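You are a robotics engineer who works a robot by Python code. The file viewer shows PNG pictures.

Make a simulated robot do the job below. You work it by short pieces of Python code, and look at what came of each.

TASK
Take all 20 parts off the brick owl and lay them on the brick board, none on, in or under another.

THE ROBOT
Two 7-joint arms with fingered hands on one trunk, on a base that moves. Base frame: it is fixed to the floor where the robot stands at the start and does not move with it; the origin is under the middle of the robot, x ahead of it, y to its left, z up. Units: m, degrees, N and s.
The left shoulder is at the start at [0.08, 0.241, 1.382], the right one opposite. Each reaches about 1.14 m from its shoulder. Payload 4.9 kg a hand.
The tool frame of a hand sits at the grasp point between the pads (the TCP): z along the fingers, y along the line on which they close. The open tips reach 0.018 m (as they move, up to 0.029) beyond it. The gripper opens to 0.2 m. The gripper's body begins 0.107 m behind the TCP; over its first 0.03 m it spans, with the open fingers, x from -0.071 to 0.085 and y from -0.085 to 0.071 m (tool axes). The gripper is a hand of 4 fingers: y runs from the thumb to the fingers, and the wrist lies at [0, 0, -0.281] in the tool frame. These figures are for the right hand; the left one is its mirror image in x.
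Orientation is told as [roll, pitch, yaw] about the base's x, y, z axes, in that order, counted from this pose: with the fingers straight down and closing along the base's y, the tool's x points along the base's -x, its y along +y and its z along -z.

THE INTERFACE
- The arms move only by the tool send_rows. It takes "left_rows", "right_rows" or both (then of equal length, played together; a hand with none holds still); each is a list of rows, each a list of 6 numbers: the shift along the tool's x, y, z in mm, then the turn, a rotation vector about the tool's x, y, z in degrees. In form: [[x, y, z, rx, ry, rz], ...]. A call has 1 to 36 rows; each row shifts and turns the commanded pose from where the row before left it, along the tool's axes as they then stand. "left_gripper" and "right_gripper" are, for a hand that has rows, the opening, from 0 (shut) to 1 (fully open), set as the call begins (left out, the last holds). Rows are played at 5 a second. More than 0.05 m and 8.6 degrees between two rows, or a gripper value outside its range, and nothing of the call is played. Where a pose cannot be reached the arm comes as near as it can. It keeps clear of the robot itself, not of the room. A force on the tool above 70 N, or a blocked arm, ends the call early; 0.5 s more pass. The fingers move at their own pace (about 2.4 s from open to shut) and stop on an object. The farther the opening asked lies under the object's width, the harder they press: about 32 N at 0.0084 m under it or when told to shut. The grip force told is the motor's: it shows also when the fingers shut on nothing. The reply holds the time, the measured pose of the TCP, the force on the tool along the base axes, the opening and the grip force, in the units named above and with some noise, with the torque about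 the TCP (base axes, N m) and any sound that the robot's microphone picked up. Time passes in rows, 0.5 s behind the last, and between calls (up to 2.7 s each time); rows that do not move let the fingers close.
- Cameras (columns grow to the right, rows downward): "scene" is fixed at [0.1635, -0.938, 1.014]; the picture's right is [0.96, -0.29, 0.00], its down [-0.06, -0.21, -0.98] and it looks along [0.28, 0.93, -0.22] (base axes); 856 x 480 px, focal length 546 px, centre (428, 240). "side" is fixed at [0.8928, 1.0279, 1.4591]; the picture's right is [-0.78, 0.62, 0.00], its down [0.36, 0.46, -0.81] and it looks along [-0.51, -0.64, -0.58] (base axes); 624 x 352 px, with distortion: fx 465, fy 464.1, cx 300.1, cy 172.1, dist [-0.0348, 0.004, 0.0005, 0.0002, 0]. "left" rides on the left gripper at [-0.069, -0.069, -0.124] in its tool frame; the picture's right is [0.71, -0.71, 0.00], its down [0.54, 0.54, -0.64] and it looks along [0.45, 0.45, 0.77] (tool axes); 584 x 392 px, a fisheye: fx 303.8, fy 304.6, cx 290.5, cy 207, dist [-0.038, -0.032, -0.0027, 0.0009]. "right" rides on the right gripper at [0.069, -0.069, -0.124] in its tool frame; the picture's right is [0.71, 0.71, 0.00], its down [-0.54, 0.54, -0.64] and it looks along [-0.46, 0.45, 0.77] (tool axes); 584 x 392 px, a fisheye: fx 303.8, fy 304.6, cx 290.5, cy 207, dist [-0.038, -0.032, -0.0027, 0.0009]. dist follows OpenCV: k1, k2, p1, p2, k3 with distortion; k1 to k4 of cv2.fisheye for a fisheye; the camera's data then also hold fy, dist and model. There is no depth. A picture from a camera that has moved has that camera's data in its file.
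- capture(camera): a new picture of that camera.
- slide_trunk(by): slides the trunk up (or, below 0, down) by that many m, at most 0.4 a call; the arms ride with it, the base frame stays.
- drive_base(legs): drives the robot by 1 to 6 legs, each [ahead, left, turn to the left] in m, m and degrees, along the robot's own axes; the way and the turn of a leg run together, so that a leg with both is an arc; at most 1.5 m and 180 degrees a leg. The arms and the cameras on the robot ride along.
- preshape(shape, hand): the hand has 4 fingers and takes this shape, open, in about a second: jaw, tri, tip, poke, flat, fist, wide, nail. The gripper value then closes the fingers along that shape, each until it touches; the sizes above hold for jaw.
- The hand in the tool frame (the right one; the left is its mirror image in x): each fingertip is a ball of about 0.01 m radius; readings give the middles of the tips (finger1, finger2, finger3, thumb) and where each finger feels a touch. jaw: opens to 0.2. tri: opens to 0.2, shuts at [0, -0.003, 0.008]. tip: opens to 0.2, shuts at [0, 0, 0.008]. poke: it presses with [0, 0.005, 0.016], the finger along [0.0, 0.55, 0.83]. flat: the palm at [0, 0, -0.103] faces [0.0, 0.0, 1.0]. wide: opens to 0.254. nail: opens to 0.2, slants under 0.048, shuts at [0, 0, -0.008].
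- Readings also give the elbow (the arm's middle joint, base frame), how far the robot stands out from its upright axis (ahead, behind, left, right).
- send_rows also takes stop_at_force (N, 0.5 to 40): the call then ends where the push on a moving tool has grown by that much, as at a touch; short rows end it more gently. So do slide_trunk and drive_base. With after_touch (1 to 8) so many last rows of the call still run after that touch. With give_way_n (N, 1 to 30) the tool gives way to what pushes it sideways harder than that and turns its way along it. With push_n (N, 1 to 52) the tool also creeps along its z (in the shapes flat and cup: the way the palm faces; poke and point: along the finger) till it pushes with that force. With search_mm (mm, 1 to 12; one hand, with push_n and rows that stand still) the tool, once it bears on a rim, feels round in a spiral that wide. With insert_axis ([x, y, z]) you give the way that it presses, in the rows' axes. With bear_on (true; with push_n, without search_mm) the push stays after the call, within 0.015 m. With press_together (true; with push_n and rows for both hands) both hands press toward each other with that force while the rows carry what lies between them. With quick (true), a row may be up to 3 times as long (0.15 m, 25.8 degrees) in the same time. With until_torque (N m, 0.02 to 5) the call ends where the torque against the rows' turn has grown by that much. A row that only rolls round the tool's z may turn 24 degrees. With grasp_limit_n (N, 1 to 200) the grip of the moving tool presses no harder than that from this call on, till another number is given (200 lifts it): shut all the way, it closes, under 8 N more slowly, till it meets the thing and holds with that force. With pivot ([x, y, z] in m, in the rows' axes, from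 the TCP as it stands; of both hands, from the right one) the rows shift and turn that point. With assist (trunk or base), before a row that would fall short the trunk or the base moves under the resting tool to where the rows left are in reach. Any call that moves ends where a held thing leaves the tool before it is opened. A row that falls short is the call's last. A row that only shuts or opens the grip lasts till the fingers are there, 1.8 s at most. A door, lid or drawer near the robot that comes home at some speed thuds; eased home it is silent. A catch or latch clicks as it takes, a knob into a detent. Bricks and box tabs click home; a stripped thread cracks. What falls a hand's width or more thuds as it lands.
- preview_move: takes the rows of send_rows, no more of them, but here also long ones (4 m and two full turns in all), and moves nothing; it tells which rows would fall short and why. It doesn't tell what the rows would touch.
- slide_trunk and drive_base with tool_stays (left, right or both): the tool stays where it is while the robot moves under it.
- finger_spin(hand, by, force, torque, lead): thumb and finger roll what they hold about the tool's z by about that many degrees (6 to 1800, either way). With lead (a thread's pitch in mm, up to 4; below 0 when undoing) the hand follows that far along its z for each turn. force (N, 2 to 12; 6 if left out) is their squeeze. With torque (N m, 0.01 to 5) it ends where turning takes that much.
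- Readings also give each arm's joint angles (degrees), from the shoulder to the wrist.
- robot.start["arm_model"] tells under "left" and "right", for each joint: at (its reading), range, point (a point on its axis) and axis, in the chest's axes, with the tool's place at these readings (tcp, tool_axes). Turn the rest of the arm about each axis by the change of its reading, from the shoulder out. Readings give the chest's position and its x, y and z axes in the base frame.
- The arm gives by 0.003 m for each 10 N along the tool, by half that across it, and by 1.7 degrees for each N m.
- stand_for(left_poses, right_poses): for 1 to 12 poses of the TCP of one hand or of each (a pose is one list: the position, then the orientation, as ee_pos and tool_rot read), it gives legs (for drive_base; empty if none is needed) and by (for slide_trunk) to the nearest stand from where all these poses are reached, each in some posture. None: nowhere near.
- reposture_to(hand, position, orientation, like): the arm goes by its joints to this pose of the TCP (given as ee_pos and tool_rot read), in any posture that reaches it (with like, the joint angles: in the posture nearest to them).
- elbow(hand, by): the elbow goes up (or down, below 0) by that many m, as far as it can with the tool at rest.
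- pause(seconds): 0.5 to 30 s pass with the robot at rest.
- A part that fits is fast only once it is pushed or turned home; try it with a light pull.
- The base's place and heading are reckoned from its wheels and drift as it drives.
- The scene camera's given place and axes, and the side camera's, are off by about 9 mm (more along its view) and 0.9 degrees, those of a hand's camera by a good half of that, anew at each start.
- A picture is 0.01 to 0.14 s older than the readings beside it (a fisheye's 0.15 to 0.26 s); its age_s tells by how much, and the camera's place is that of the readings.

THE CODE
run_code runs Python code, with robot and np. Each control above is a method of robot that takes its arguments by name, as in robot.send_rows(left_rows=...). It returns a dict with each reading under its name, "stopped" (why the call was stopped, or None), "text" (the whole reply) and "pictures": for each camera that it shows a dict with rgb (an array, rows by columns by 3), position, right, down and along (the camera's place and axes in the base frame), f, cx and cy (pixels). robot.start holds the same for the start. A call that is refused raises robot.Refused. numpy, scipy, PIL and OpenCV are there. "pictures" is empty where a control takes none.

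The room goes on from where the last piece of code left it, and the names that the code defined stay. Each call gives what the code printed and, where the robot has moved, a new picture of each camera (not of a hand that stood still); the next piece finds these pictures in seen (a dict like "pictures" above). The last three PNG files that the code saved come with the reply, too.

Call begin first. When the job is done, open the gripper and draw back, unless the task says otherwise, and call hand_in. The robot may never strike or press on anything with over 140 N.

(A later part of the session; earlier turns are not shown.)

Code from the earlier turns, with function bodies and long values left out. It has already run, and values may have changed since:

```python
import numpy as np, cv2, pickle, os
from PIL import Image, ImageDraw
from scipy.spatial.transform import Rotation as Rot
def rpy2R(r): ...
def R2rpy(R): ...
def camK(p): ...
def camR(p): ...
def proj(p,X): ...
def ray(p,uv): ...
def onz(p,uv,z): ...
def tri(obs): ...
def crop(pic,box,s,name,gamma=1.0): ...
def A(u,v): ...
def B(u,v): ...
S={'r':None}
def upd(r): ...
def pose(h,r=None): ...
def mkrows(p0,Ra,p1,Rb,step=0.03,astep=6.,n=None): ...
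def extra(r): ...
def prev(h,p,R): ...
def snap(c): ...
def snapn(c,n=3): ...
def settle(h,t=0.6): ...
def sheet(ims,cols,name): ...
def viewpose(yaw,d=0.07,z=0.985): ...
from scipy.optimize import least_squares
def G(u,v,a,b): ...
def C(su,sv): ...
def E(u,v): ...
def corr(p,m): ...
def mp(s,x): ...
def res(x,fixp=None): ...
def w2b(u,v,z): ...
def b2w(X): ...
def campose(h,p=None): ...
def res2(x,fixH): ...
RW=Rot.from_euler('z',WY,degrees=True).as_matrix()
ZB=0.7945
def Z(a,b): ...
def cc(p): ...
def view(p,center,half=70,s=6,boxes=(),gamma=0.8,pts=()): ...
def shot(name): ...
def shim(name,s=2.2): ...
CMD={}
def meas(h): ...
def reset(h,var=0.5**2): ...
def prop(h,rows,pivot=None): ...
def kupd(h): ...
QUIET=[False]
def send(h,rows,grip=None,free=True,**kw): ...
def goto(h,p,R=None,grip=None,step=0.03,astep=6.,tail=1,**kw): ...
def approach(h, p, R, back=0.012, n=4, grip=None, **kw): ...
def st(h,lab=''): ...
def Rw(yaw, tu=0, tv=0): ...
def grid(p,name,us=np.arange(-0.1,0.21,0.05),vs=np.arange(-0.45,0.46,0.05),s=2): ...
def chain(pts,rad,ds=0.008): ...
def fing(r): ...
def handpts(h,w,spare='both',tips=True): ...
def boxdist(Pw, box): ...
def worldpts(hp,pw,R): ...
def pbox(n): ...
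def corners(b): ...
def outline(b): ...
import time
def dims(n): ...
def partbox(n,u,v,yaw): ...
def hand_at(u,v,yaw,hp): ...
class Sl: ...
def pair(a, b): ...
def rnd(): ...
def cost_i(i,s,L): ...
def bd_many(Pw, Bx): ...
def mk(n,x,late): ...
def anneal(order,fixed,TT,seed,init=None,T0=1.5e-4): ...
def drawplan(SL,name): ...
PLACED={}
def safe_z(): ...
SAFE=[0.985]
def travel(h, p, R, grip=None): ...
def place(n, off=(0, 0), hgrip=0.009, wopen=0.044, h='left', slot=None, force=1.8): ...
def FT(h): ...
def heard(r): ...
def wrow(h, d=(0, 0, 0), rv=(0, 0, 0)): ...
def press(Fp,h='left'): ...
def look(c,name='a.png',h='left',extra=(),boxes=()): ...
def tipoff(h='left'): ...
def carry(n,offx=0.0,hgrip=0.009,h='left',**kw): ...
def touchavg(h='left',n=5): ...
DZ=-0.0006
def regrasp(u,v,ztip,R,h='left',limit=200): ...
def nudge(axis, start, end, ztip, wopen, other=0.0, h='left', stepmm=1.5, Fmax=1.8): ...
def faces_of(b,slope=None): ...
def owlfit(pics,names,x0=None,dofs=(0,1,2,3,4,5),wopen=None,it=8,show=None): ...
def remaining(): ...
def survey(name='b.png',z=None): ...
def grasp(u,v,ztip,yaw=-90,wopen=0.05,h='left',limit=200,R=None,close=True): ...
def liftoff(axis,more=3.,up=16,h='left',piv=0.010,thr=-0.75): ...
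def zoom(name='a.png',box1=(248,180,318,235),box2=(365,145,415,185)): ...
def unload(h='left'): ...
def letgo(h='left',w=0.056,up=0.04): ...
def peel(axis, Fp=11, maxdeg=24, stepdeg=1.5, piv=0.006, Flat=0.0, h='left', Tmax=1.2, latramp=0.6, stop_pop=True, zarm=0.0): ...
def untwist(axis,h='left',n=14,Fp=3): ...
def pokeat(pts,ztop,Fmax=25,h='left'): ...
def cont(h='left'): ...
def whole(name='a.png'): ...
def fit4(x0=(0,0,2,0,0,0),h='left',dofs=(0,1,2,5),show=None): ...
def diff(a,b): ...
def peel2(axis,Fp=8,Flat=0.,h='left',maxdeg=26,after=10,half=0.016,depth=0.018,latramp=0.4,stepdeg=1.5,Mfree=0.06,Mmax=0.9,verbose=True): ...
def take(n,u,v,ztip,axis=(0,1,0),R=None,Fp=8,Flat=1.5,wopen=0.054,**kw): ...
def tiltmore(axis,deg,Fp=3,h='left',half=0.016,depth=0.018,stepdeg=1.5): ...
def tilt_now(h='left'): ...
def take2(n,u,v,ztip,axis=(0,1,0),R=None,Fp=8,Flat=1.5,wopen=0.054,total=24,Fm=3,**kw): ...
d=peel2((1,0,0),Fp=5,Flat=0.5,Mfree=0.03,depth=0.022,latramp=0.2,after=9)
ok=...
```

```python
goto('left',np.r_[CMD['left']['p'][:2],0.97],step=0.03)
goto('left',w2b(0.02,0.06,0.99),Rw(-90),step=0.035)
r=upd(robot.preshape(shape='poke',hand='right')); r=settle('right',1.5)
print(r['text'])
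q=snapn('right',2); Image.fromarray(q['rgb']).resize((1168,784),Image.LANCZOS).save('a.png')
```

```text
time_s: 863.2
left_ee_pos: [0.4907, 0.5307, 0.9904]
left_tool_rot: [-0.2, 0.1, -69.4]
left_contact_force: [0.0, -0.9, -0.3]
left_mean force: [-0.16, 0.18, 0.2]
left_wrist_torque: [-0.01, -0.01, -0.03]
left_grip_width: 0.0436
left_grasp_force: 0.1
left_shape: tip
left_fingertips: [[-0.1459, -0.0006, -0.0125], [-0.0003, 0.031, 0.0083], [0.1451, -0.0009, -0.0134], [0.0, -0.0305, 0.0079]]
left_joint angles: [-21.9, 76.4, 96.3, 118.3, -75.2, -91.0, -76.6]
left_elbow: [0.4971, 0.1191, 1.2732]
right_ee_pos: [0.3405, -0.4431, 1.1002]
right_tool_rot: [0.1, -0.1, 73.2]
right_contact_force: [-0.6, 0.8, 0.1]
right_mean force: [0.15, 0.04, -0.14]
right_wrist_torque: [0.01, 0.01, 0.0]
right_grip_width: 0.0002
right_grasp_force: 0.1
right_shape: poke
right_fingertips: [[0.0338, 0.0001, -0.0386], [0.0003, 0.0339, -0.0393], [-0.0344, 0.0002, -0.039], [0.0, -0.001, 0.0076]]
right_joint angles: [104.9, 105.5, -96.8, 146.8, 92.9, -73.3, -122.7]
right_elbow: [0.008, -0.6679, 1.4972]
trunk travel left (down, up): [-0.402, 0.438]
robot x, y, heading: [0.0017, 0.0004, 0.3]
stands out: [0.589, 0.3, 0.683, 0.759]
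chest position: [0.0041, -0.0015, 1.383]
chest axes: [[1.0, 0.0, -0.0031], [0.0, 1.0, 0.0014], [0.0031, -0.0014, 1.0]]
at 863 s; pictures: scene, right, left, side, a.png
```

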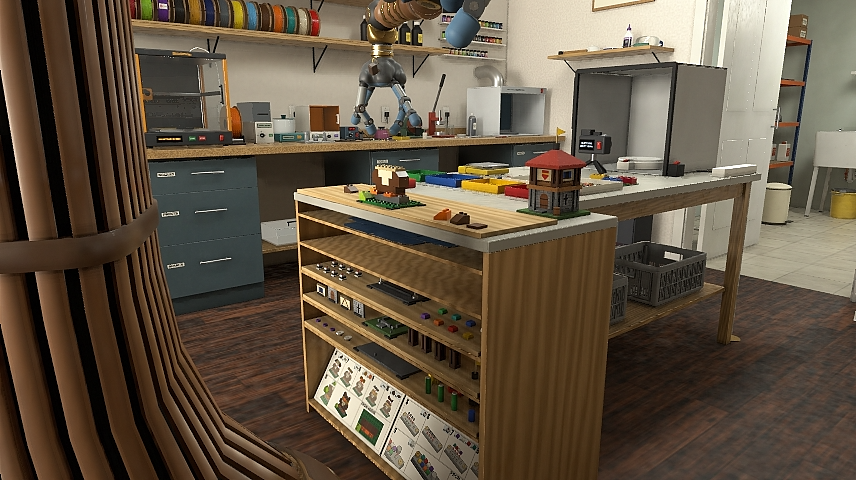

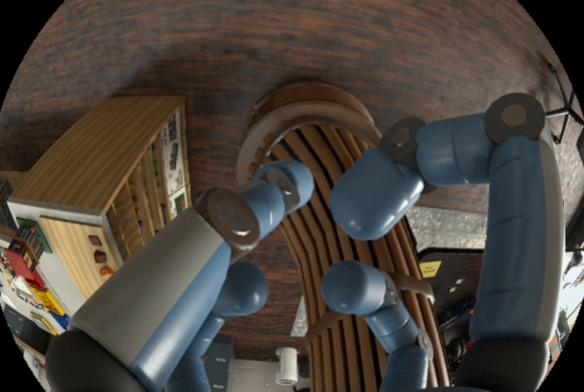

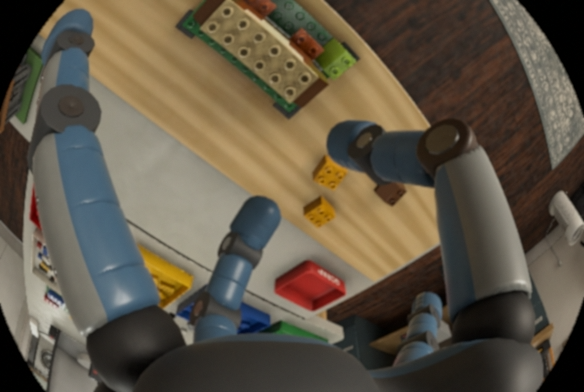

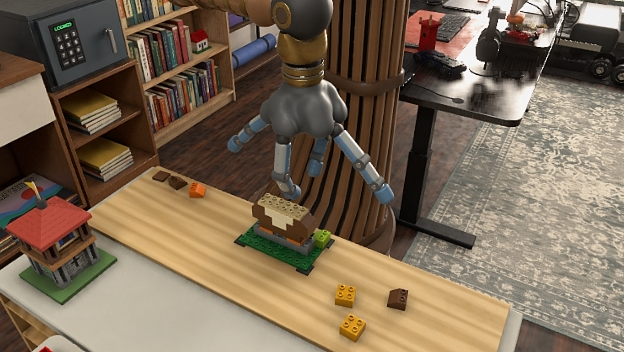

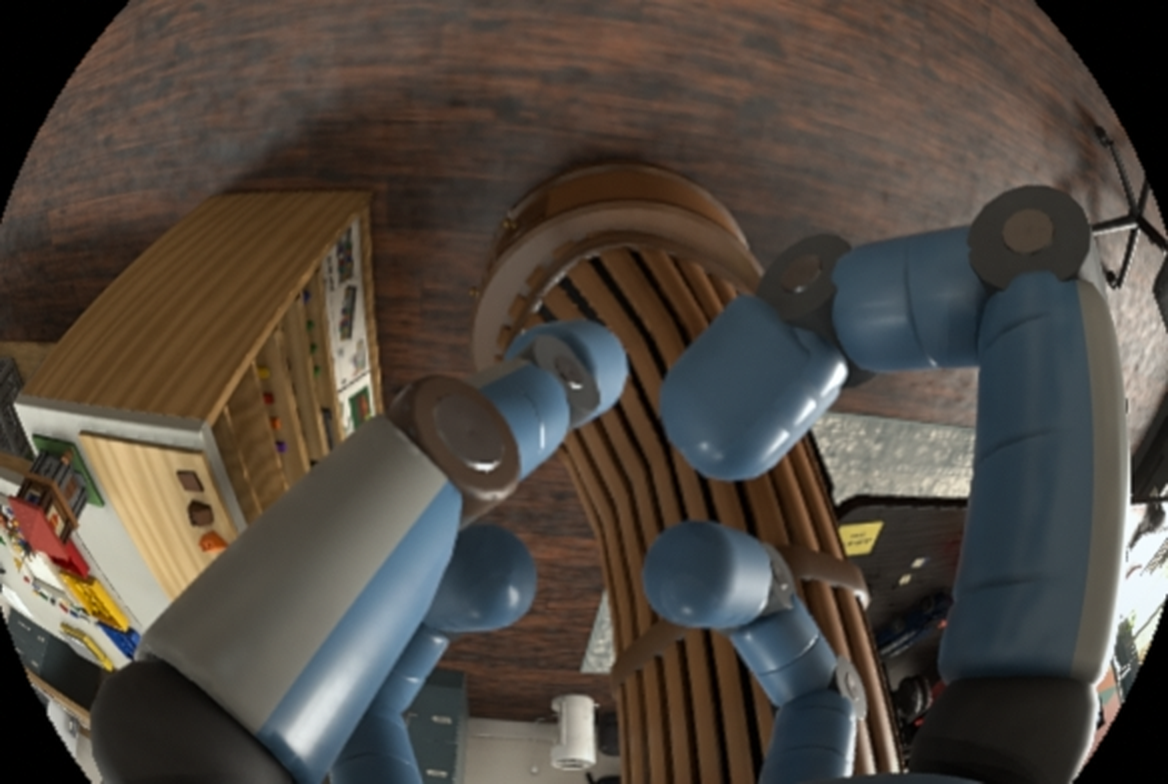

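```python
def pokepts(h):
    o=chain([(0,-.059,-.107),(0,-.050,-.043),(0,-.020,-.012),(0,-.001,.0076)],.0115)
    nt=len(o)
    f=[(.059,-.107),(.092,-.052),(.058,-.036),(.034,-.039)]
    for d in((1,0),(-1,0),(0,1)): o+=chain([(d[0]*a,d[1]*a,b) for a,b in f],.012)
    for a in range(8): o.append([.042*np.cos(a*np.pi/4),.042*np.sin(a*np.pi/4),-.128,.028])
    o+=[[0,0,-.15,.045]]+chain([(0,0,-.18),(0,0,-.25)],.036,.02)+[[0,0,-.281,.06]]
    sx=-1 if h=='left' else 1
    o+=[[sx*.076,-.076,-.134,.024],[sx*.05,-.05,-.14,.015],[sx*.06,-.06,-.165,.012]]
    return np.array(o),nt
PK,nt=pokepts('right')
ZS=Z(4,1)+DZ
def leftcloud(vp,tv,lifts=(0,0.012,0.025)):
    o=[]
    for w in (0.028,0.05):
        hp=np.vstack([handpts('left',w),[[0,0,-.281,.06]]]); R=Rot.from_rotvec(RW@[np.radians(tv),0,0]).as_matrix()@Rw(-90)
        for l in lifts: o.append(worldpts(hp,np.array([0,vp,ZS+0.005+l])-(RW.T@R)[:,2]*0.008,R))
    return np.vstack(o)
def Rdir(az,el,roll):
    z=np.array([np.cos(np.radians(el))*np.cos(np.radians(az)),np.cos(np.radians(el))*np.sin(np.radians(az)),-np.sin(np.radians(el))])
    y=np.array([0,0,-1.])-z*(-z[2]); y/=np.linalg.norm(y); x=np.cross(y,z)
    return RW@np.c_[x,y,z]@Rot.from_rotvec([0,0,roll],degrees=True).as_matrix()
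from scipy.spatial import cKDTree
def cdist(A,B): return (np.linalg.norm(A[:,None,:3]-B[None,:,:3],axis=2)-A[:,None,3]-B[None,:,3]).min()
nsl=np.array([0,-0.69,0.725]); 
def tipc(u0,s=0.011): return np.array([u0,-0.048-s*0.725,ZS-s*0.69])+nsl*0.009
OB=[pbox(n) for n in remaining() if n!='wingR']+[(0,0,0,.048,.08,ZB,0.80),(0.046,0,0,.13,.44,0.7,ZB),(0.275,-0.315,0,.07,.07,.78,1.0)]+[partbox(n,*PLACED[n]) for n in PLACED]
res_=[]
LC=leftcloud(-0.040,0); Fd=np.array([0,0.34,-0.94])
for az in range(0,95,10):
  for el in range(0,65,10):
    for roll in range(-180,180,15):
        R=Rdir(az,el,roll); M=RW.T@R; p=tipc(-0.003)-M@np.array([0,-.001,.0076]); Pw=worldpts(PK,p,R)
        Q=np.delete(Pw,range(nt-3,nt),0)
        d1=cdist(Q,LC[::2]); d2=min(boxdist(Q,b) for b in OB); ang=np.degrees(np.arccos((M@np.array([0,.55,.83]))@Fd))
        res_.append((min(d1,d2*1.5),d1,d2,az,el,roll,ang))
res_.sort(reverse=True)
for r_ in res_[:12]: print(np.round(np.array(r_)*[1000,1000,1000,1,1,1,1],1))
print()
for r_ in [x for x in res_ if x[6]<40][:12]: print(np.round(np.array(r_)*[1000,1000,1000,1,1,1,1],1))
```

```text
[ 1.   1.  11.  30.  20.  75.  47.7]
[  -0.2    0.7   -0.1   60.     0.  -180.   105.8]
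[-2.  -2.   8.6 50.   0.  45.  48.2]
[-2.  -2.   8.3 40.  20.  90.  54.5]
[  -2.9   -2.9   -1.5   50.     0.  -180.   107.5]
[-3.2 -3.2  5.5 50.  10.  30.  34.1]
[-4.3 -4.3 11.  40.  20.  75.  46.3]
[-4.5  1.  -3.  30.  10.  75.  56.1]
[-4.5 -0.4 -3.  40.  10.  75.  54.6]
[ -4.7  -4.7   2.3  30.    0.  -45.   66.9]
[-4.8 -4.8 11.  20.  20.  75.  49.7]
[ -4.9  -4.9  -3.   40.   10.  -75.   72.4]

[-3.2 -3.2  5.5 50.  10.  30.  34.1]
[-5.  -5.  20.1 30.  30.  75.  39.4]
[-5.4 -5.4 19.2 50.  10.  45.  39.1]
[-5.6  0.7 -3.7 50.  10.  15.  32.1]
[-5.6 -1.7 -3.7 60.  10.  15.  30.1]
[-5.6 -4.7 -3.7 40.  10.  15.  34.6]
[-6.7 -6.7  5.4 60.  10.  30.  32.9]
[-8.1 -8.1 20.3 40.  30.  75.  38.2]
[-9.9 -9.9 -3.7 30.  10.  15.  37.6]
[-10.3  -9.5  -6.8  60.   10.    0.   31. ]
[-10.3 -10.3  10.4  50.   20.   15.   22.6]
[-10.4 -10.4  18.5  40.   30.   60.   30.1]
at 863 s; pictures: none, as the robot has not moved
```

```python
from scipy.optimize import minimize
HL=[np.vstack([handpts('left',w),[[0,0,-.281,.06]]]) for w in (0.028,0.046)]
HL[0]=np.vstack([handpts('left',0.028),[[0,0,-.281,.06]]])
HLn=handpts('left',0.028,tips=False); HLn=HLn[np.abs(HLn[:,0])>0.04]
OBall=OB+[pbox('wingR')]
def wingdist(Pw,sg):  # slope brick as box cut by a plane
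    b=pbox('wingL' if sg>0 else 'wingR'); u,v,a,hu,hv,z0,z1=b
    d=np.c_[np.abs(Pw[:,0])-hu,np.abs(Pw[:,1]-v)-hv,np.abs(Pw[:,2]-(z0+z1)/2)-(z1-z0)/2]
    db=np.linalg.norm(np.maximum(d,0),axis=1)+np.minimum(d.max(1),0)
    return (np.maximum(db,(sg*Pw[:,1]-0.048)*0.69+(Pw[:,2]-z1)*0.725)-Pw[:,3]).min()
OB2=np.array([pbox(n) for n in remaining() if not n.startswith('wing')]+OB[-8:])
def RL(yw,tu,tv): return RW@Rot.from_rotvec([tv,0,0],degrees=True).as_matrix()@RW.T@Rot.from_rotvec(RW@[0,tu,0],degrees=True).as_matrix()@Rw(-90+yw)
def evalc(x,vp=-0.040,verbose=False):
    az,el,roll,u0,yw,tv=x; R=Rdir(az,el,roll); M=RW.T@R; p=tipc(u0/1000)-M@np.array([0,-.001,.0076]); Q=np.delete(worldpts(PK,p,R),range(nt-2,nt),0)
    Rl=RL(yw,0,tv); c=np.array([0,vp,ZS+0.005])-(RW.T@Rl)[:,2]*0.008
    d1=min(cdist(Q,worldpts(HL[0],c,Rl)),cdist(Q,worldpts(HL[1][:40],c,Rl)),cdist(Q,worldpts(HL[0],c+[0,0,0.02],Rl)))
    d2=bd_many(Q[None],OB2).min(); Ln=worldpts(HLn,c,Rl); d3=min(bd_many(Ln[None],OB2).min(),wingdist(Ln,1))
    ang=np.degrees(np.arccos((M@np.array([0,.55,.83]))@Fd))
    if verbose: print(np.round(x,1),np.round(np.array([d1,d2,d3])*1000,1),round(ang))
    return -(min(d1,d2*1.5,d3*2)*1000)+max(0,abs(u0)-7)*2+abs(yw)*0.25+max(0,abs(yw)-14)*3+max(0,ang-45)*0.3
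rng=np.random.default_rng(0); out=[]; t0=time.time()
while time.time()-t0<45:
    x0=np.array([rng.uniform(10,80),rng.uniform(10,50),rng.uniform(-180,180),-5,rng.uniform(-14,14),rng.uniform(-15,5)])
    r_=minimize(evalc,x0,method='Nelder-Mead',options=dict(maxfev=220,initial_simplex=np.vstack([x0,x0+np.diag([12,10,25,4,7,7])]))); out.append((r_.fun,r_.x))
out.sort(key=lambda a:a[0]); print(len(out))
for f,x in out[:10]: evalc(x,verbose=True)
```

```text
49
[50.9 15.1 18.8 -6.8  0.1 -5.4] [7.1 4.9 3.8] 27
[60.8 13.5 23.1 -6.8  8.7 -2.4] [7.3 5.1 7.6] 28
[35.8 15.8 74.2 -3.2  2.8 -5.6] [6.7 5.2 3.3] 50
[29.2 15.1 73.6 -3.8 -2.6 -5.7] [6.7 4.4 3.3] 51
[29.3 19.2 70.2  4.9  1.4 -5.4] [ 4.7 11.9  3.7] 46
[66.1 10.1 28.9 -3.2 14.  -4.2] [7.  4.7 3.5] 32
[28.  19.2 70.9 -4.2 -4.3 -6.2] [ 4.7 11.6  2.4] 47
[19.9 15.9 -5.3 -6.7 -0.  -0.5] [ 2.6  1.7 11.3] 40
[46.7 17.8 75.  -3.4 10.9 -5.1] [6.  7.7 3. ] 48
[23.9 28.3 70.3 -3.7 -0.6 -6.9] [ 2.2 13.7  1.4] 39
at 863 s; pictures: none, as the robot has not moved
```

```python
def jawpts(h,w,k=0):
    f=fing(w/2+.01); o=[]; dirs=[(0,-1),(1,0),(0,1),(-1,0)]; dirs=dirs[k:]+dirs[:k]
    for i,d in enumerate(dirs):
        o+=chain([(d[0]*a,d[1]*a,b) for a,b in f],.012)
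        if i==0: nt=len(o); tip=o[-1][:3].copy()
    for a in range(8): o.append([.042*np.cos(a*np.pi/4),.042*np.sin(a*np.pi/4),-.128,.028])
    o+=[[0,0,-.15,.045]]+chain([(0,0,-.18),(0,0,-.25)],.036,.02)+[[0,0,-.281,.06]]
    sx=-1 if h=='left' else 1
    o+=[[sx*.076,-.076,-.134,.024],[sx*.05,-.05,-.14,.015],[sx*.06,-.06,-.165,.012]]
    return np.array(o),nt,tip,np.array([*dirs[0],0.])
def Rpress(az,tilt,side,d):
    # the pressing finger (tool direction d) points to azimuth az in the work frame; the hand leans away by tilt
    a=np.radians(az); e=np.array([np.cos(a),np.sin(a),0]); z=np.array([0,0,-1.]); M=np.c_[e,np.cross(z,e),z]@np.c_[d,np.cross([0,0,1],d),[0,0,1]].T
    return RW@Rot.from_rotvec(e*side,degrees=True).as_matrix()@Rot.from_rotvec(-np.cross([0,0,1],e)*tilt,degrees=True).as_matrix()@M
LCs=np.vstack([worldpts(HL[i],np.array([0,-0.040,ZS+0.013+l]),Rw(-90)) for i,l in((0,0),(1,0),(0,0.02))])
res_=[]
for w in (0.12,0.16,0.2):
  JP,nt,tip,d=jawpts('right',w,2)
  for az in (30,40,50,60):
    for tilt in (10,20,30,40):
      for side in (-15,0,15):
        R=Rpress(az,tilt,side,d); M=RW.T@R; p=tipc(-0.002)-M@tip; Q=np.delete(worldpts(JP,p,R),range(nt-2,nt),0)
        d1=cdist(Q,LCs); d2=bd_many(Q[None],OB2).min(); kn=M@(JP[0,:3]-tip)
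        res_.append((min(d1,d2),d1,d2,w,az,tilt,side,np.linalg.norm(np.cross(kn,Fd))))
res_.sort(reverse=True)
for r_ in res_[:25]: print(np.round(np.array(r_)*[1000,1000,1000,1000,1,1,1,1000],1))
```

```text
[  8.7  11.9   8.7 120.   30.   40.   15.   67.4]
[  8.    9.6   8.  200.   50.   30.    0.   81.1]
[  7.3  10.8   7.3 160.   40.   30.   15.   63.9]
[  7.1   7.1   7.2 200.   60.   20.    0.   59.3]
[  7.1   8.3   7.1 200.   40.   30.    0.   85.9]
[  7.   10.2   7.  160.   30.   30.   15.   68.9]
[  6.3   8.1   6.3 160.   40.   40.    0.   82.9]
[  6.2   6.9   6.2 200.   50.   30.  -15.   88.3]
[  6.1   6.1   6.2 200.   40.   40.  -15.  103.7]
[  6.1   7.1   6.1 200.   30.   30.    0.   90.9]
[  5.4   7.1   5.4 160.   30.   40.    0.   87.6]
[  5.2   5.6   5.2 160.   40.   30.    0.   68.4]
[  5.1   5.1   7.5 160.   50.   30.   15.   59.6]
[  4.9   5.3   4.9 200.   40.   30.  -15.   93.1]
[  4.7   4.7   8.6 200.   50.   20.   15.   60.7]
[  4.6   6.2   4.6 160.   30.   30.    0.   73.8]
[  4.5   4.5   4.7 200.   30.   40.  -15.  107.5]
[  3.7   8.5   3.7 200.   40.   40.    0.   99.7]
[  3.7  10.    3.7 200.   50.   40.    0.   95.8]
[  3.7   6.9   3.7 200.   30.   40.    0.  103.7]
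[  3.1  12.6   3.1 120.   40.   40.   15.   62.6]
[  2.6   2.6   3.6 200.   30.   30.  -15.   97.9]
[  2.4   3.1   2.4 200.   60.   20.  -15.   70.7]
[  2.    2.    3.7 200.   40.   20.  -15.   82.1]
[  1.8   1.8   7.8 200.   30.   20.   15.   70.7]
at 863 s; pictures: none, as the robot has not moved
```

```python
res_=[]
for w in (0.12,0.16,0.2):
  JP,nt,tip,d=jawpts('right',w,2)
  for az in (30,40,50,60):
    for tilt in (20,30,40):
      for side in (-15,0,15):
        R=Rpress(az,tilt,side,d); M=RW.T@R; p=tipc(-0.002)-M@tip; Q=worldpts(JP,p,R); far=np.linalg.norm(Q[:,:3]-tipc(-0.002),axis=1)>0.055
        d0=cdist(Q[~far],LCs); d1=cdist(Q[far],LCs); d2=bd_many(Q[far][None],OB2).min(); kn=M@(JP[0,:3]-tip)
        if d0>0.006: res_.append((min(d1,d2*1.3),d0,d1,d2,w,az,tilt,side,np.linalg.norm(np.cross(kn,Fd))))
res_.sort(reverse=True)
for r_ in res_[:14]: print(np.round(np.array(r_)*[1000,1000,1000,1000,1000,1,1,1,1000],1))
for k in ('left','right'):
    print(k,[(j['at'],j['range']) for j in robot.start['arm_model'][k]['joints']] if 'joints' in robot.start['arm_model'][k] else robot.start['arm_model'][k])
```

```text
[ 21.8   7.7  21.8  19.4 200.   40.   30.    0.   85.9]
[ 19.4   8.3  19.4  19.4 200.   50.   30.    0.   81.1]
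[ 18.    7.1  18.   16.5 160.   30.   40.    0.   87.6]
[ 17.5   7.   17.5  19.3 200.   30.   30.    0.   90.9]
[ 15.1   7.7  23.5  11.6 160.   40.   40.    0.   82.9]
[ 15.    6.1  20.3  11.6 200.   40.   40.  -15.  103.7]
[ 13.7   8.3  16.4  10.5 120.   30.   40.   15.   67.4]
[  9.9   8.3  10.8   7.6 160.   40.   30.   15.   63.9]
[  9.9   8.3  10.2   7.6 160.   30.   30.   15.   68.9]
[  8.7   6.9  10.7   6.7 200.   50.   30.  -15.   88.3]
[  7.1   8.3   7.1  12.1 200.   60.   20.    0.   59.3]
[  6.2   6.9   6.2  29.4 160.   30.   30.    0.   73.8]
[  5.6   7.6   5.6  25.4 160.   40.   30.    0.   68.4]
[  5.1   8.3   5.1   7.6 160.   50.   30.   15.   59.6]
left {'at': [16.6, 89.35, 79.62, 118.79, -94.29, -99.51, -45.64], 'range': [[-107.0, 107.0], [-66.0, 124.0], [-147.0, 147.0], [2.0, 147.0], [-164.0, 164.0], [-115.0, 115.0], [-172.0, 172.0]], 'point': [[0.073, 0.2382, 0.1112], [0.0735, 0.2384, 0.0009], [0.202, 0.2767, 0.0001], [0.4904, 0.4052, 0.0056], [0.4263, 0.5253, 0.0303], [0.2279, 0.7187, 0.0756], [0.2285, 0.7188, 0.0056]], 'axis': [[-0.0047, -0.0018, 1.0], [0.2856, -0.9583, -0.0004], [-0.9583, -0.2856, 0.0062], [0.0574, -0.1713, 0.9836], [0.7068, -0.6888, -0.1612], [0.6988, 0.7153, 0.0076], [-0.0083, -0.0026, 1.0]], 'slides': [False, False, False, False, False, False, False], 'tcp': [0.2302, 0.7194, -0.2051], 'tool_axes': [[-1.0, -0.0005, -0.0083], [-0.0005, 1.0, 0.0026], [0.0083, 0.0026, -1.0]]}
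right {'at': [17.71, 90.28, -89.78, 92.08, 90.09, -90.11, -15.59], 'range': [[-107.0, 107.0], [-66.0, 124.0], [-147.0, 147.0], [2.0, 147.0], [-164.0, 164.0], [-115.0, 115.0], [-172.0, 172.0]], 'point': [[0.073, -0.2437, 0.1104], [0.0735, -0.2435, 0.0001], [0.2013, -0.2843, 0.0012], [0.5121, -0.3401, 0.0043], [0.5875, -0.224, 0.0056], [0.6631, 0.0463, 0.0074], [0.6637, 0.0465, -0.0626]], 'axis': [[0.0047, 0.0018, -1.0], [-0.3041, -0.9526, -0.0032], [0.9526, -0.3042, 0.0089], [-0.0106, -0.0039, 0.9999], [0.2693, 0.963, 0.0067], [0.963, -0.2694, 0.0075], [0.0085, 0.0025, -1.0]], 'slides': [False, False, False, False, False, False, False], 'tcp': [0.6655, 0.047, -0.2733], 'tool_axes': [[-1.0, 0.0007, -0.0085], [0.0007, 1.0, 0.0025], [0.0085, 0.0025, -1.0]]}
at 863 s; pictures: none, as the robot has not moved
```

```python
AM=robot.start['arm_model']
def fk(h,q,chest=None):
    m=AM[h]; P=np.array(m['point'],float); Ax=np.array(m['axis'],float); Ax/=np.linalg.norm(Ax,axis=1)[:,None]
    R=np.eye(3); t=np.zeros(3); pts=[]
    for i in range(7):
        pts.append(R@P[i]+t); Ri=Rot.from_rotvec(Ax[i]*np.radians(q[i]-m['at'][i])).as_matrix()
        t=t+R@(P[i]-Ri@P[i]); R=R@Ri
    if chest is None: chest=(np.array(S['r']['chest position']),np.array(S['r']['chest axes']).T)
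    c,Cx=chest; Ta=np.array(m['tool_axes']).T
    return c+Cx@(R@np.array(m['tcp'])+t), Cx@R@Ta, c+np.array(pts)@Cx.T
for h in('left','right'):
    p,R,pts=fk(h,S['r'][h+'_joint angles']); print(h,p,R2rpy(R),S['r'][h+'_ee_pos'],S['r'][h+'_tool_rot']); print(pts,S['r'][h+'_elbow'])
def ik(h,p,R,q0,chest=None,wreg=1e-4):
    rg=np.array(AM[h]['range']); q0=np.clip(q0,rg[:,0]+2,rg[:,1]-2)
    def f(q):
        a,B,_=fk(h,q,chest); return np.r_[(a-p)*10,Rot.from_matrix(B.T@R).as_rotvec()*2,(q-q0)*wreg]
    s=least_squares(f,q0,bounds=(rg[:,0]+1,rg[:,1]-1),max_nfev=40); return s.x,np.linalg.norm(s.fun[:6])
def iks(h,p,R,n=25,chest=None,seed=0):
    rng=np.random.default_rng(seed); rg=np.array(AM[h]['range']); o=[]
    for i in range(n):
        q,e=ik(h,p,R,rng.uniform(rg[:,0],rg[:,1]),chest)
        if e<0.01: o.append(q)
    return o
pl=w2b(0,-0.04,ZS+0.013)
print('left')
for q in sorted(iks('left',pl,Rw(-90),40),key=lambda q:q[2]): print(np.round(q),np.round(b2w(fk('left',q)[2][3]),3))
for k in range(4):
    JP,nt,tip,d=jawpts('right',0.2,k); R=Rpress(45,30,0,d); pr=w2b(*(tipc(-0.002)-RW.T@R@tip)); print('right finger',k,pr,R2rpy(R))
    for q in sorted(iks('right',pr,R,12),key=lambda q:q[2]): print('  ',np.round(q),np.round(b2w(fk('right',q)[2][3]),3))
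```

```text
left [0.4846 0.5292 0.992 ] [  0.026    0.1691 -69.579 ] [0.4907, 0.5307, 0.9904] [-0.2, 0.1, -69.4]
[[0.0774 0.2365 1.4943]
 [0.0776 0.2369 1.384 ]
 [0.1986 0.1884 1.3526]
 [0.4954 0.1137 1.2748]
 [0.519  0.2498 1.2669]
 [0.4847 0.5284 1.2727]
 [0.4847 0.5286 1.2027]] [0.4971, 0.1191, 1.2732]
right [ 0.3353 -0.4466  1.1003] [-0.1863 -0.1891 73.2664] [0.3405, -0.4431, 1.1002] [0.1, -0.1, 73.2]
[[ 0.0774 -0.2454  1.4928]
 [ 0.0776 -0.245   1.3825]
 [ 0.0443 -0.3701  1.4179]
 [ 0.006  -0.6737  1.4958]
 [ 0.1296 -0.6222  1.4605]
 [ 0.3341 -0.4472  1.381 ]
 [ 0.3344 -0.4471  1.311 ]] [0.008, -0.6679, 1.4972]
left
[  55.  113. -146.  118.   89.  -31.   72.] [-0.106  0.147  1.53 ]
[  62.  108. -137.  118.  -95.   41. -109.] [-0.127  0.197  1.491]
[  66.  104. -133.  118.  -97.   46. -110.] [-0.139  0.22   1.467]
[  75.   92. -121.  118. -104.   62. -114.] [-0.182  0.273  1.379]
[  83.   75. -109.  118.   68.  -81.   60.] [-0.238  0.29   1.254]
[ 88.  57. -99. 118.  57. -98.  51.] [-0.287  0.257  1.139]
[  89.   51.  -95.  118.   53. -104.   47.] [-0.303  0.232  1.099]
[  89.   38.  -86.  118.   43. -114.   37.] [-0.327  0.173  1.036]
[ -92.  -55.   83.  118. -124.  100. -131.] [-0.293  0.25   1.126]
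[ -92.  -54.   83.  118. -125.  101. -131.] [-0.296  0.245  1.118]
[ -40.   38.   86.  118.  -43. -114.  -45.] [-0.295 -0.296  1.035]
[ -91.  -43.   90.  118.   47. -110.   41.] [-0.319  0.198  1.059]
[ -40.   54.   97.  118.  -55. -102.  -57.] [-0.254 -0.363  1.116]
[-39.  56.  98. 118. -57. -99. -58.] [-0.248 -0.37   1.13 ]
[-38.  64. 102. 118. 119.  93. 118.] [-0.225 -0.389  1.178]
[-29.  88. 118. 118. -74. -67. -73.] [-0.149 -0.386  1.348]
[-28.  89. 119. 118. 105.  66. 107.] [-0.147 -0.384  1.355]
[-27.  91. 120. 118. -76. -63. -74.] [-0.14  -0.378  1.371]
[-24.  96. 124. 118. 102.  57. 105.] [-0.126 -0.362  1.406]
[-12. 109. 140. 118.  94.  38. 101.] [-0.088 -0.278  1.504]
[ -6. 113. 146. 118.  91.  31. 100.] [-0.079 -0.242  1.53 ]
[ -6. 113. 146. 118.  91.  31. 100.] [-0.079 -0.242  1.53 ]
[ -6. 113. 146. 118. -89. -31. -80.] [-0.079 -0.242  1.529]
[ -6. 113. 146. 118.  91.  31. 100.] [-0.079 -0.242  1.53 ]
right finger 0 [0.4702 0.3188 0.8328] [-30.       0.     155.3314]
   [  -4.   74. -115.   98. -138.   49.   58.] [-0.219 -0.609  1.241]
   [  -3.   73. -114.   98. -138.   50.   57.] [-0.222 -0.612  1.234]
   [   2.   58. -102.   98. -143.   61.   41.] [-0.273 -0.629  1.139]
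   [ 72. -38. -97.  98. 163.  79. -47.] [-0.584 -0.245  1.035]
   [   0.   31.  -74.   98.   23.  -76. -166.] [-0.399 -0.571  1.004]
   [  -7.   23.  -59.   98. -162.   79.    5.] [-0.44  -0.533  0.979]
   [  -9.   22.  -56.   98. -163.   79.    4.] [-0.444 -0.528  0.976]
   [  -9.   22.  -56.   98. -163.   79.    4.] [-0.445 -0.528  0.976]
right finger 1 [0.4702 0.3188 0.8328] [   0.       30.     -114.6686]
   [ -23.   97. -143.   98.   36.  -28. -171.] [-0.19  -0.481  1.407]
   [ -11.   85. -127.   98. -137.   40.  -17.] [-0.193 -0.566  1.32 ]
   [   1.   62. -105.   98.   39.  -58.  135.] [-0.258 -0.628  1.163]
   [   2.   56. -100.   98. -144.   62.  -51.] [-0.282 -0.628  1.126]
   [  72.  -38.  -97.   98.  163.   79. -137.] [-0.584 -0.245  1.035]
   [  -9.   22.  -56.   98. -163.   79.  -86.] [-0.444 -0.528  0.976]
   [-11.  21. -53.  98.  16. -80.  92.] [-0.452 -0.52   0.973]
   [-93.  87. 129.  98. 138.  50. 171.] [-0.472 -0.109  1.334]
   [-80.  99. 146.  98. -42. -38. -29.] [-0.392 -0.149  1.418]
right finger 2 [0.4702 0.3188 0.8328] [ 30.       0.     -24.6686]
   [ -10.   84. -125.   98.   43.  -41.   71.] [-0.195 -0.572  1.312]
   [  -4.   75. -117.   98. -138.   48. -120.] [-0.215 -0.605  1.251]
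   [  -1.   67. -109.   98.   40.  -54.   51.] [-0.24  -0.623  1.196]
   [  -0.   29.  -72.   98. -158.   76. -167.] [-0.406 -0.565  0.999]
   [-19.  18. -42.  98.  13. -81.  -1.] [-0.468 -0.501  0.967]
   [-23.  17. -37.  98.  12. -81.  -3.] [-0.475 -0.492  0.965]
   [ -91.   90.  132.   98.  -42.  -48. -103.] [-0.456 -0.114  1.354]
right finger 3 [0.4702 0.3188 0.8328] [  0.     -30.      65.3314]
   [ -23.   97. -143.   98. -144.   28. -171.] [-0.19  -0.481  1.407]
   [   0.   65. -107.   98. -140.   56.  138.] [-0.248 -0.626  1.18 ]
   [   1.   62. -106.   98. -141.   58.  136.] [-0.256 -0.627  1.167]
   [ 71. -44. -90.  98. 159.  77.  37.] [-0.586 -0.213  1.063]
   [  71.  -48.  -87.   98.  -23.  -76. -147.] [-0.585 -0.196  1.081]
   [ 72. -56. -80.  98. 152.  72.  25.] [-0.577 -0.161  1.125]
   [  -9.   22.  -56.   98. -163.   79.   94.] [-0.444 -0.528  0.976]
   [  -9.   22.  -56.   98. -163.   79.   94.] [-0.444 -0.528  0.976]
   [-15.  19. -47.  98.  14. -80. -90.] [-0.461 -0.509  0.969]
at 863 s; pictures: none, as the robot has not moved
```

```python
def survey2(z=0.955,show='b.png',dofs=(0,1,2,5),names=None,poses=((0,0.0,-90),(0,0.0,-20),(-0.0,0.0,45))):
    pics=[]
    for u,v,y in poses:
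        goto('left',w2b(u,v,z),Rw(y),step=0.03,astep=7); settle('left',0.6); q=snapn('left',2); q['w']=S['r']['left_grip_width']; pics.append(q)
    S['pics']=pics
    x=owlfit(pics,names or remaining(),dofs=dofs,show=show); print('owl',np.round(x,2)); return x
send('left',[[0]*6]*3,grip=0.6)
x=survey2()
```

```text
owl [ 0.23 -0.3  -0.84  0.    0.    0.05]
at 873 s; pictures: scene, left, side
```

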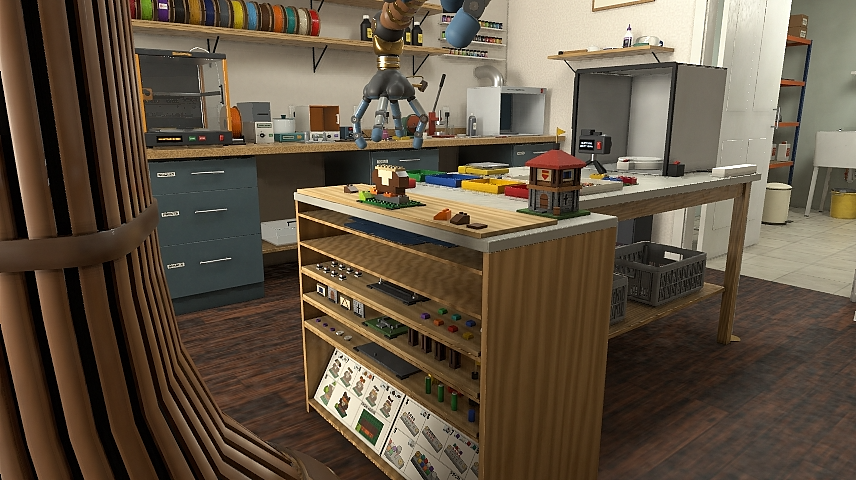

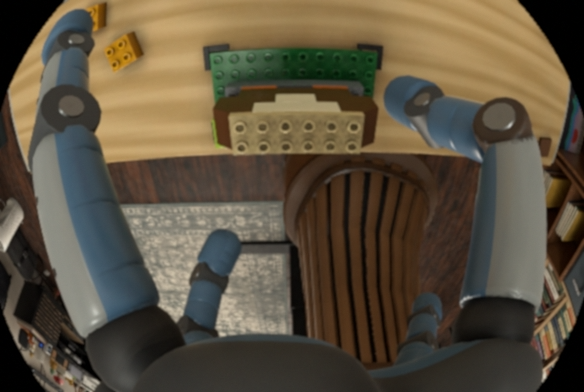

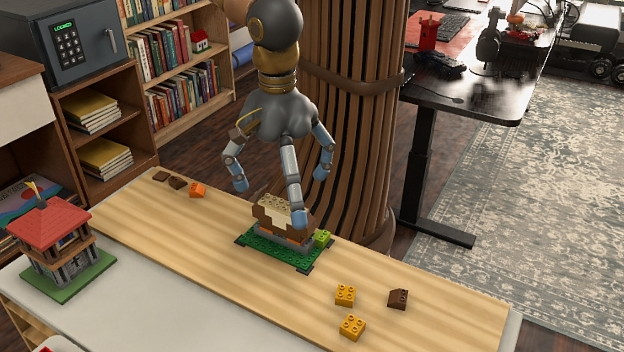

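```python
goto('left',w2b(0.0,0.06,1.0),Rw(-90),step=0.03,astep=7,grip=0.046/0.2)
r=upd(robot.elbow(hand='left',by=0.14)); print(r['left_elbow'],r['left_joint angles'],extra(r)); reset('left')
upd(robot.preshape(shape='jaw',hand='right')); settle('right',1.0)
CMD.pop('right',None); reset('right')
send('right',[[0]*6]*2,grip=1.0); print(S['r']['right_fingertips'])
JP,nt,tipR,dR=jawpts('right',0.2,3); RP=Rpress(45,30,0,dR)
def rpos(c): return w2b(*(np.array(c)-RW.T@RP@tipR))
pre=rpos(tipc(-0.002)+[-0.03,-0.03,0.09])
c=CMD['right']; mid=np.r_[pre[:2]+[-0.08,-0.15],1.08]
rows=mkrows(c['p'],c['R'],mid,RP,0.05,8)+mkrows(mid,RP,pre,RP,0.05)+mkrows(pre,RP,rpos(tipc(-0.002)),RP,0.05)
print(robot.preview_move(right_rows=rows)['text'])
```

```text
[0.5155, 0.1407, 1.4247] [-18.2, 96.9, 109.2, 121.9, -85.4, -70.1, -83.0] []
[[0.1085, -0.0008, 0.0077], [-0.0001, 0.1093, 0.0077], [-0.1094, -0.0001, 0.0084], [-0.0001, -0.1097, 0.0079]]
right hand would fall short: row 1, 2, 3, 4, 5, 6, 7, 8, 9, 10, 11, 12 (row 1: joint 4 at its end (1 is at the shoulder); short by 0.037 m and 2.0 degrees; another posture of the arm reaches the last pose; with assist the robot looks for a place from which the rows are in reach)
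right fingertips at the last pose, as now bent (base frame): [[0.432, 0.236, 0.771], [0.373, 0.367, 0.825], [0.511, 0.408, 0.879], [0.572, 0.276, 0.825]]
at 881 s; pictures: scene, right, left, side
```

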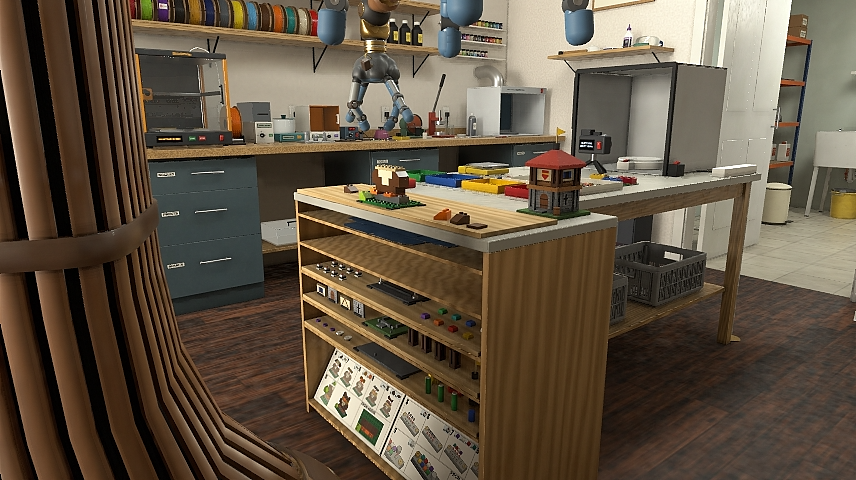

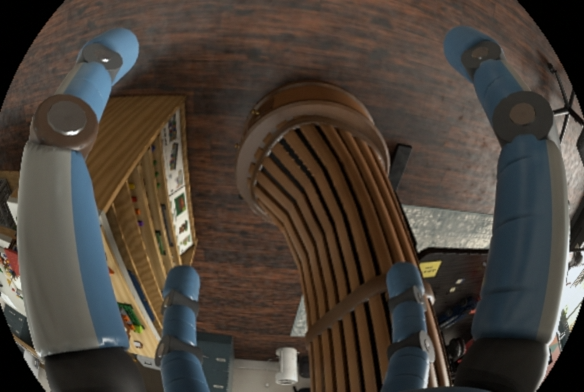

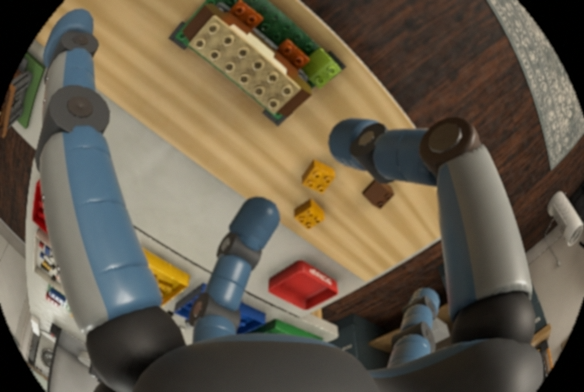

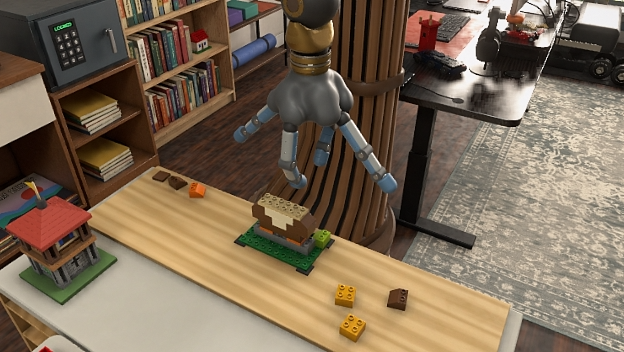

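```python
c=CMD['right']; way=[(np.array([0.55,-0.40,1.08]),c['R']),(np.array([0.56,-0.05,1.05]),Rot.from_matrix(c['R']).as_matrix()@Rot.from_rotvec(Rot.from_matrix(c['R'].T@RP).as_rotvec()*0.5).as_matrix()),(np.r_[pre[:2]+[0.0,-0.07],0.99],RP),(pre,RP)]
rows=[]; p0,Ra=c['p'],c['R']
for p,R in way+[(rpos(tipc(-0.002)),RP)]: rows+=mkrows(p0,Ra,p,R,0.05,8); p0,Ra=p,R
t=robot.preview_move(right_rows=rows)['text']; print(len(rows),t)
if t.startswith('every row'):
    for p,R in way: goto('right',p,R,step=0.03,astep=6,tail=0)
    settle('right',0.8); st('right'); print(S['r']['right_joint angles'],b2w(np.array(S['r']['right_elbow'])))
```

```text
23 every row is in reach
right fingertips at the last pose, as now bent (base frame): [[0.433, 0.236, 0.771], [0.373, 0.367, 0.825], [0.511, 0.408, 0.88], [0.572, 0.276, 0.826]]
 t=892.2 cmd=[-102.6 -163.3  921.4] W=[-102.7 -164.6  919.9] rpy=[ -0.1 -30.1  44.8] F=[-0.1  0.1  0.2] T=[-0.01  0.01 -0.01] w=199.1 g=0.0 touch=None
[6.2, 69.6, -105.1, 113.0, 41.8, -64.9, -38.3] [-0.2448 -0.6724  1.2201]
at 892 s; pictures: scene, right, side
```

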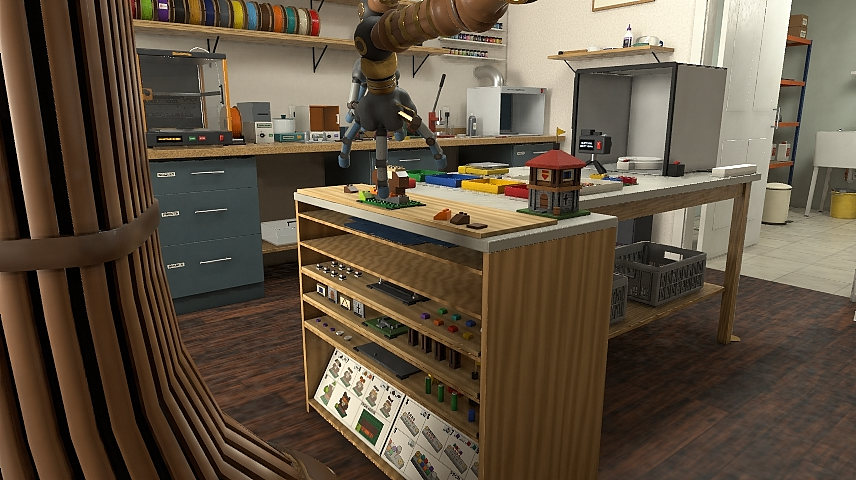

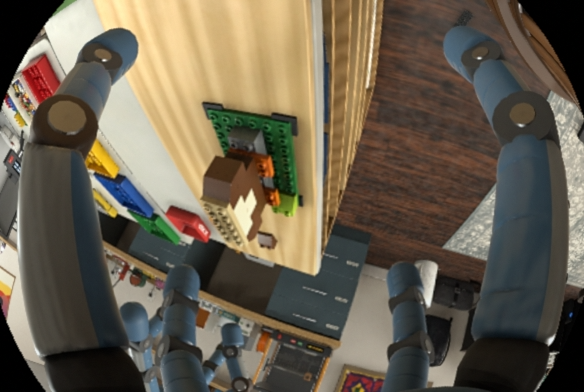

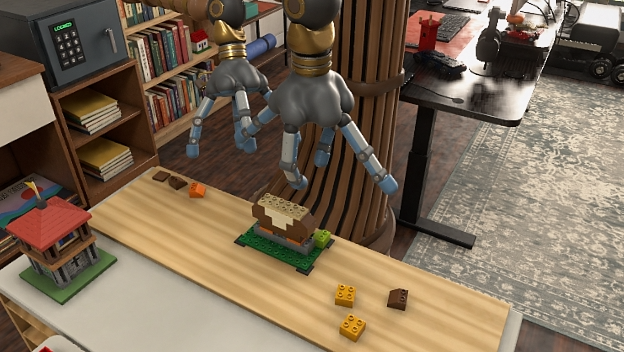

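```python
def tipW(h,i):
    p,R=meas(h); return b2w(p+R@np.array(S['r'][h+'_fingertips'][i]))
goto('right',rpos(tipc(-0.001)+[0,-0.008,0.03]),RP,step=0.012)
goto('right',rpos(tipc(-0.001)+[0,-0.004,0.008]),RP,step=0.006,stop_at_force=2); settle('right',0.5); st('right'); print(tipW('right',2),tipc(-0.001))
r=send('right',[wrow('right',(0,0.45,-0.9))]*14,stop_at_force=1.5); settle('right',0.5); st('right'); print(tipW('right',2))
def look2(name='a.png'):
    settle('left',0.5); ql=snapn('left',2); qr=snapn('right',2); s1=snapn('side',2)
    sheet([view(ql,w2b(0,-0.02,0.885),110,2.7),view(qr,w2b(0,-0.03,0.875),85,3.5),crop(s1,(222,160,342,280),5,None)],3,name)
look2()
```

```text
t=895.6 cmd=[ -71.2 -135.9  840.8] W=[ -71.2 -135.   840.7] rpy=[  0.1 -30.2  44.9] F=[0.3 0.3 0.1] T=[0.03 0.03 0.01] w=199.1 g=0.1 touch=None
[-0.0011 -0.065   0.8891] [-0.001  -0.0622  0.8809]
  EXTRA: ["stopped in row 10 (right hand): the force on the tool changed by as much as was asked; the commanded pose now lies on the row's line, as far along as the tool got"]
 t=898.6 cmd=[ -70.4 -132.5  834.2] W=[ -70.4 -132.5  834.4] rpy=[  0.  -30.3  44.8] F=[ 0.2 -0.4  0.4] T=[ 0.08 -0.07  0.01] w=199.4 g=0.0 touch=[None, None, [-115.3, 4.7, 16.0], None]
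[-0.0002 -0.0626  0.8829]
at 899 s; pictures: scene, right, side, a.png
```

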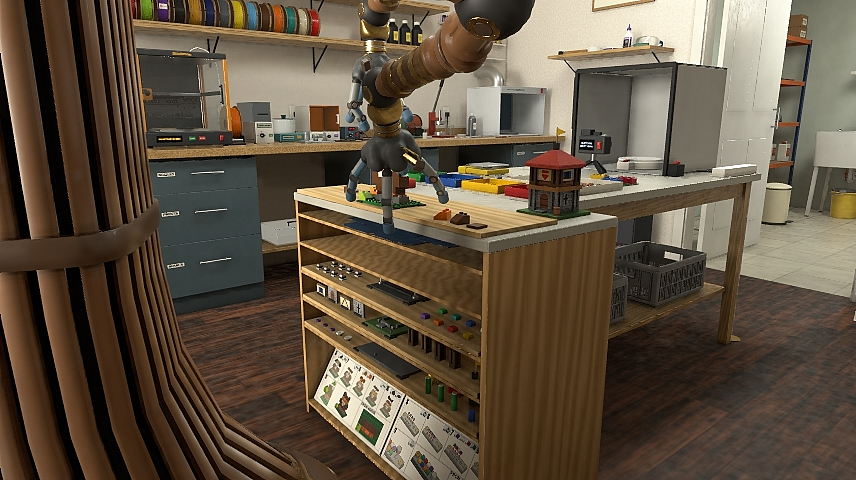

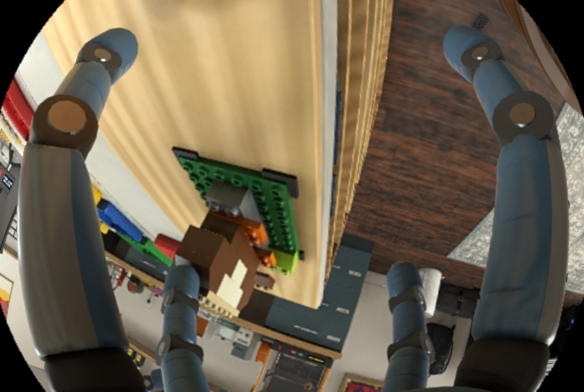

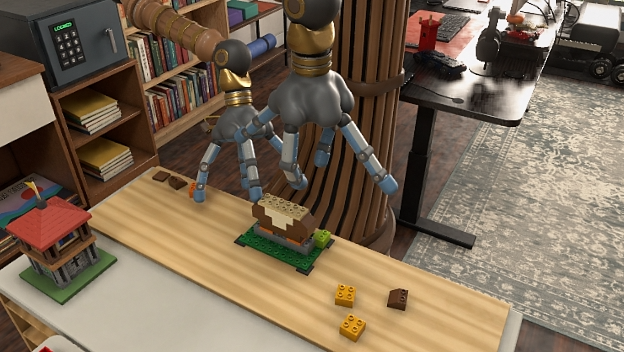

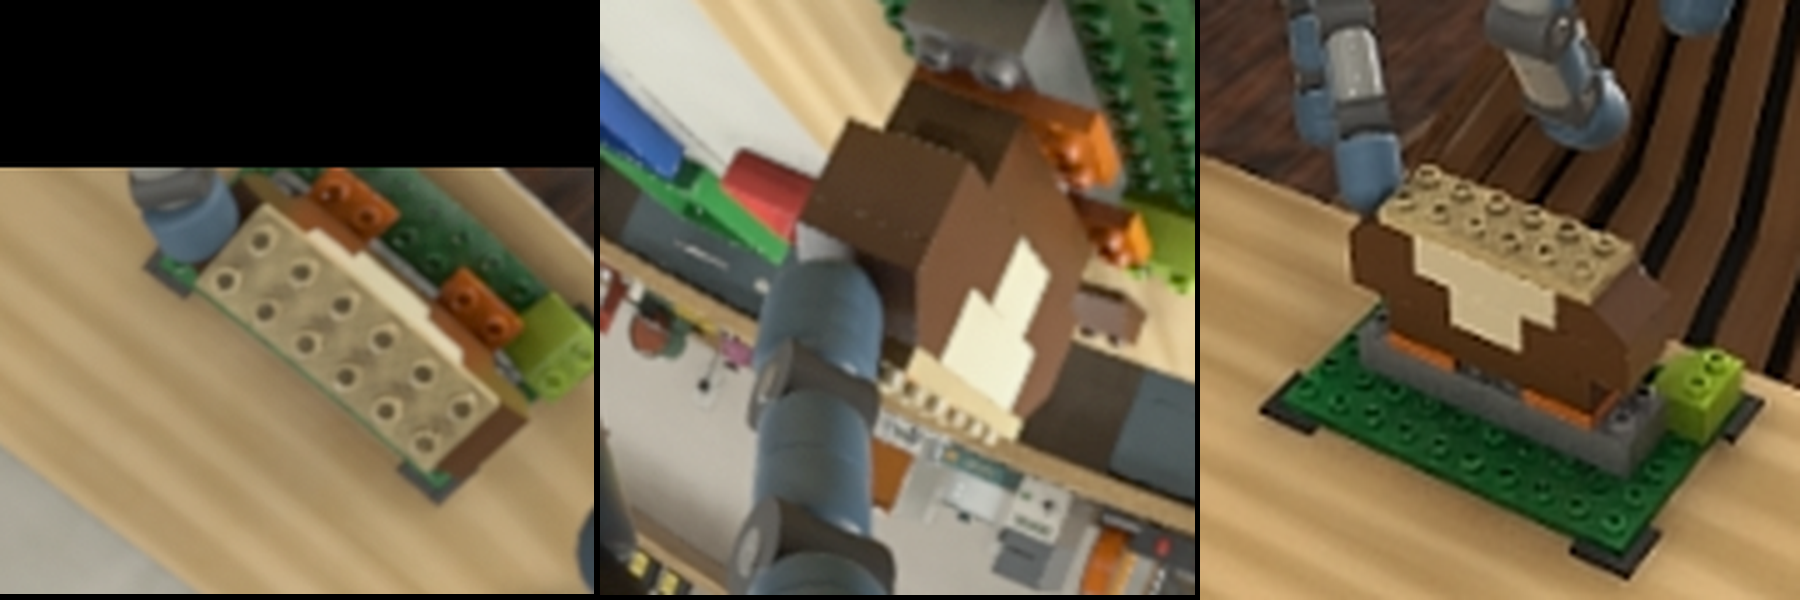

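```python
def touchW(h,i):
    p,R=meas(h); t=S['r'].get(h+'_touch'); return None if not t or t[i] is None else np.round(b2w(p+R@np.array(t[i]))*1000,1)
def hold(Ft,h='right',n=10,gain=0.3,tol=1.0,fi=2,verbose=True):
    Ft=np.array(Ft,float); QUIET[0]=True
    for i in range(n):
        F,T=FT(h); e=F-Ft
        if np.abs(e).max()<tol: break
        d=e*gain; d*=min(1,2.2/np.linalg.norm(d))
        r=send(h,[wrow(h,d)]+[[0]*6]*2,free=False)
        if verbose: print('  hold',np.round(FT(h)[0],1),np.round(tipW(h,fi)*1000,1),touchW(h,fi),heard(r),r['stopped'] or '')
        if r['stopped'] or (F[2]>5 and FT(h)[0][2]<F[2]*0.5 and Ft[2]>F[2]): break
    QUIET[0]=False
print(touchW('right',2))
hold((0,-3.5,12))
look2()
```

```text
[  1.5 -53.9 878.7]
  hold [ 0.2 -1.1  1.5] [ -0.  -61.4 882.3] [  3.6 -51.  879.8] [] 
  hold [-1.2 -2.4  3.3] [ -0.1 -61.8 881.9] [  4.3 -51.3 879.2] [] 
  hold [-1.  -3.5  5.6] [ -0.5 -62.6 881.9] [  4.  -50.3 879.2] [] 
  hold [-0.7 -3.7  6.6] [  1.  -62.3 882. ] [  4.1 -51.7 878.8] [] 
  hold [-0.4 -4.1  8.3] [  0.2 -61.5 881.4] [  2.7 -51.2 879.1] [] 
  hold [ 0.1 -3.2  9.5] [  0.1 -62.5 881.3] [  4.1 -50.3 878.5] [] 
  hold [-0.  -3.5 10.7] [  0.6 -63.3 879.9] [  3.8 -50.9 877.7] [] 
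  hold [ 0.1 -4.4 10.7] [  0.7 -63.6 879.8] [  4.3 -53.1 876.8] [] 
  hold [ 0.2 -4.5 10.7] [  0.7 -64.1 879.3] [  3.7 -54.2 875.7] [] 
  hold [ 0.7 -4.  10.9] [  0.8 -64.2 878.6] [  4.5 -53.8 875.8] []
at 908 s; pictures: scene, right, side, a.png
```

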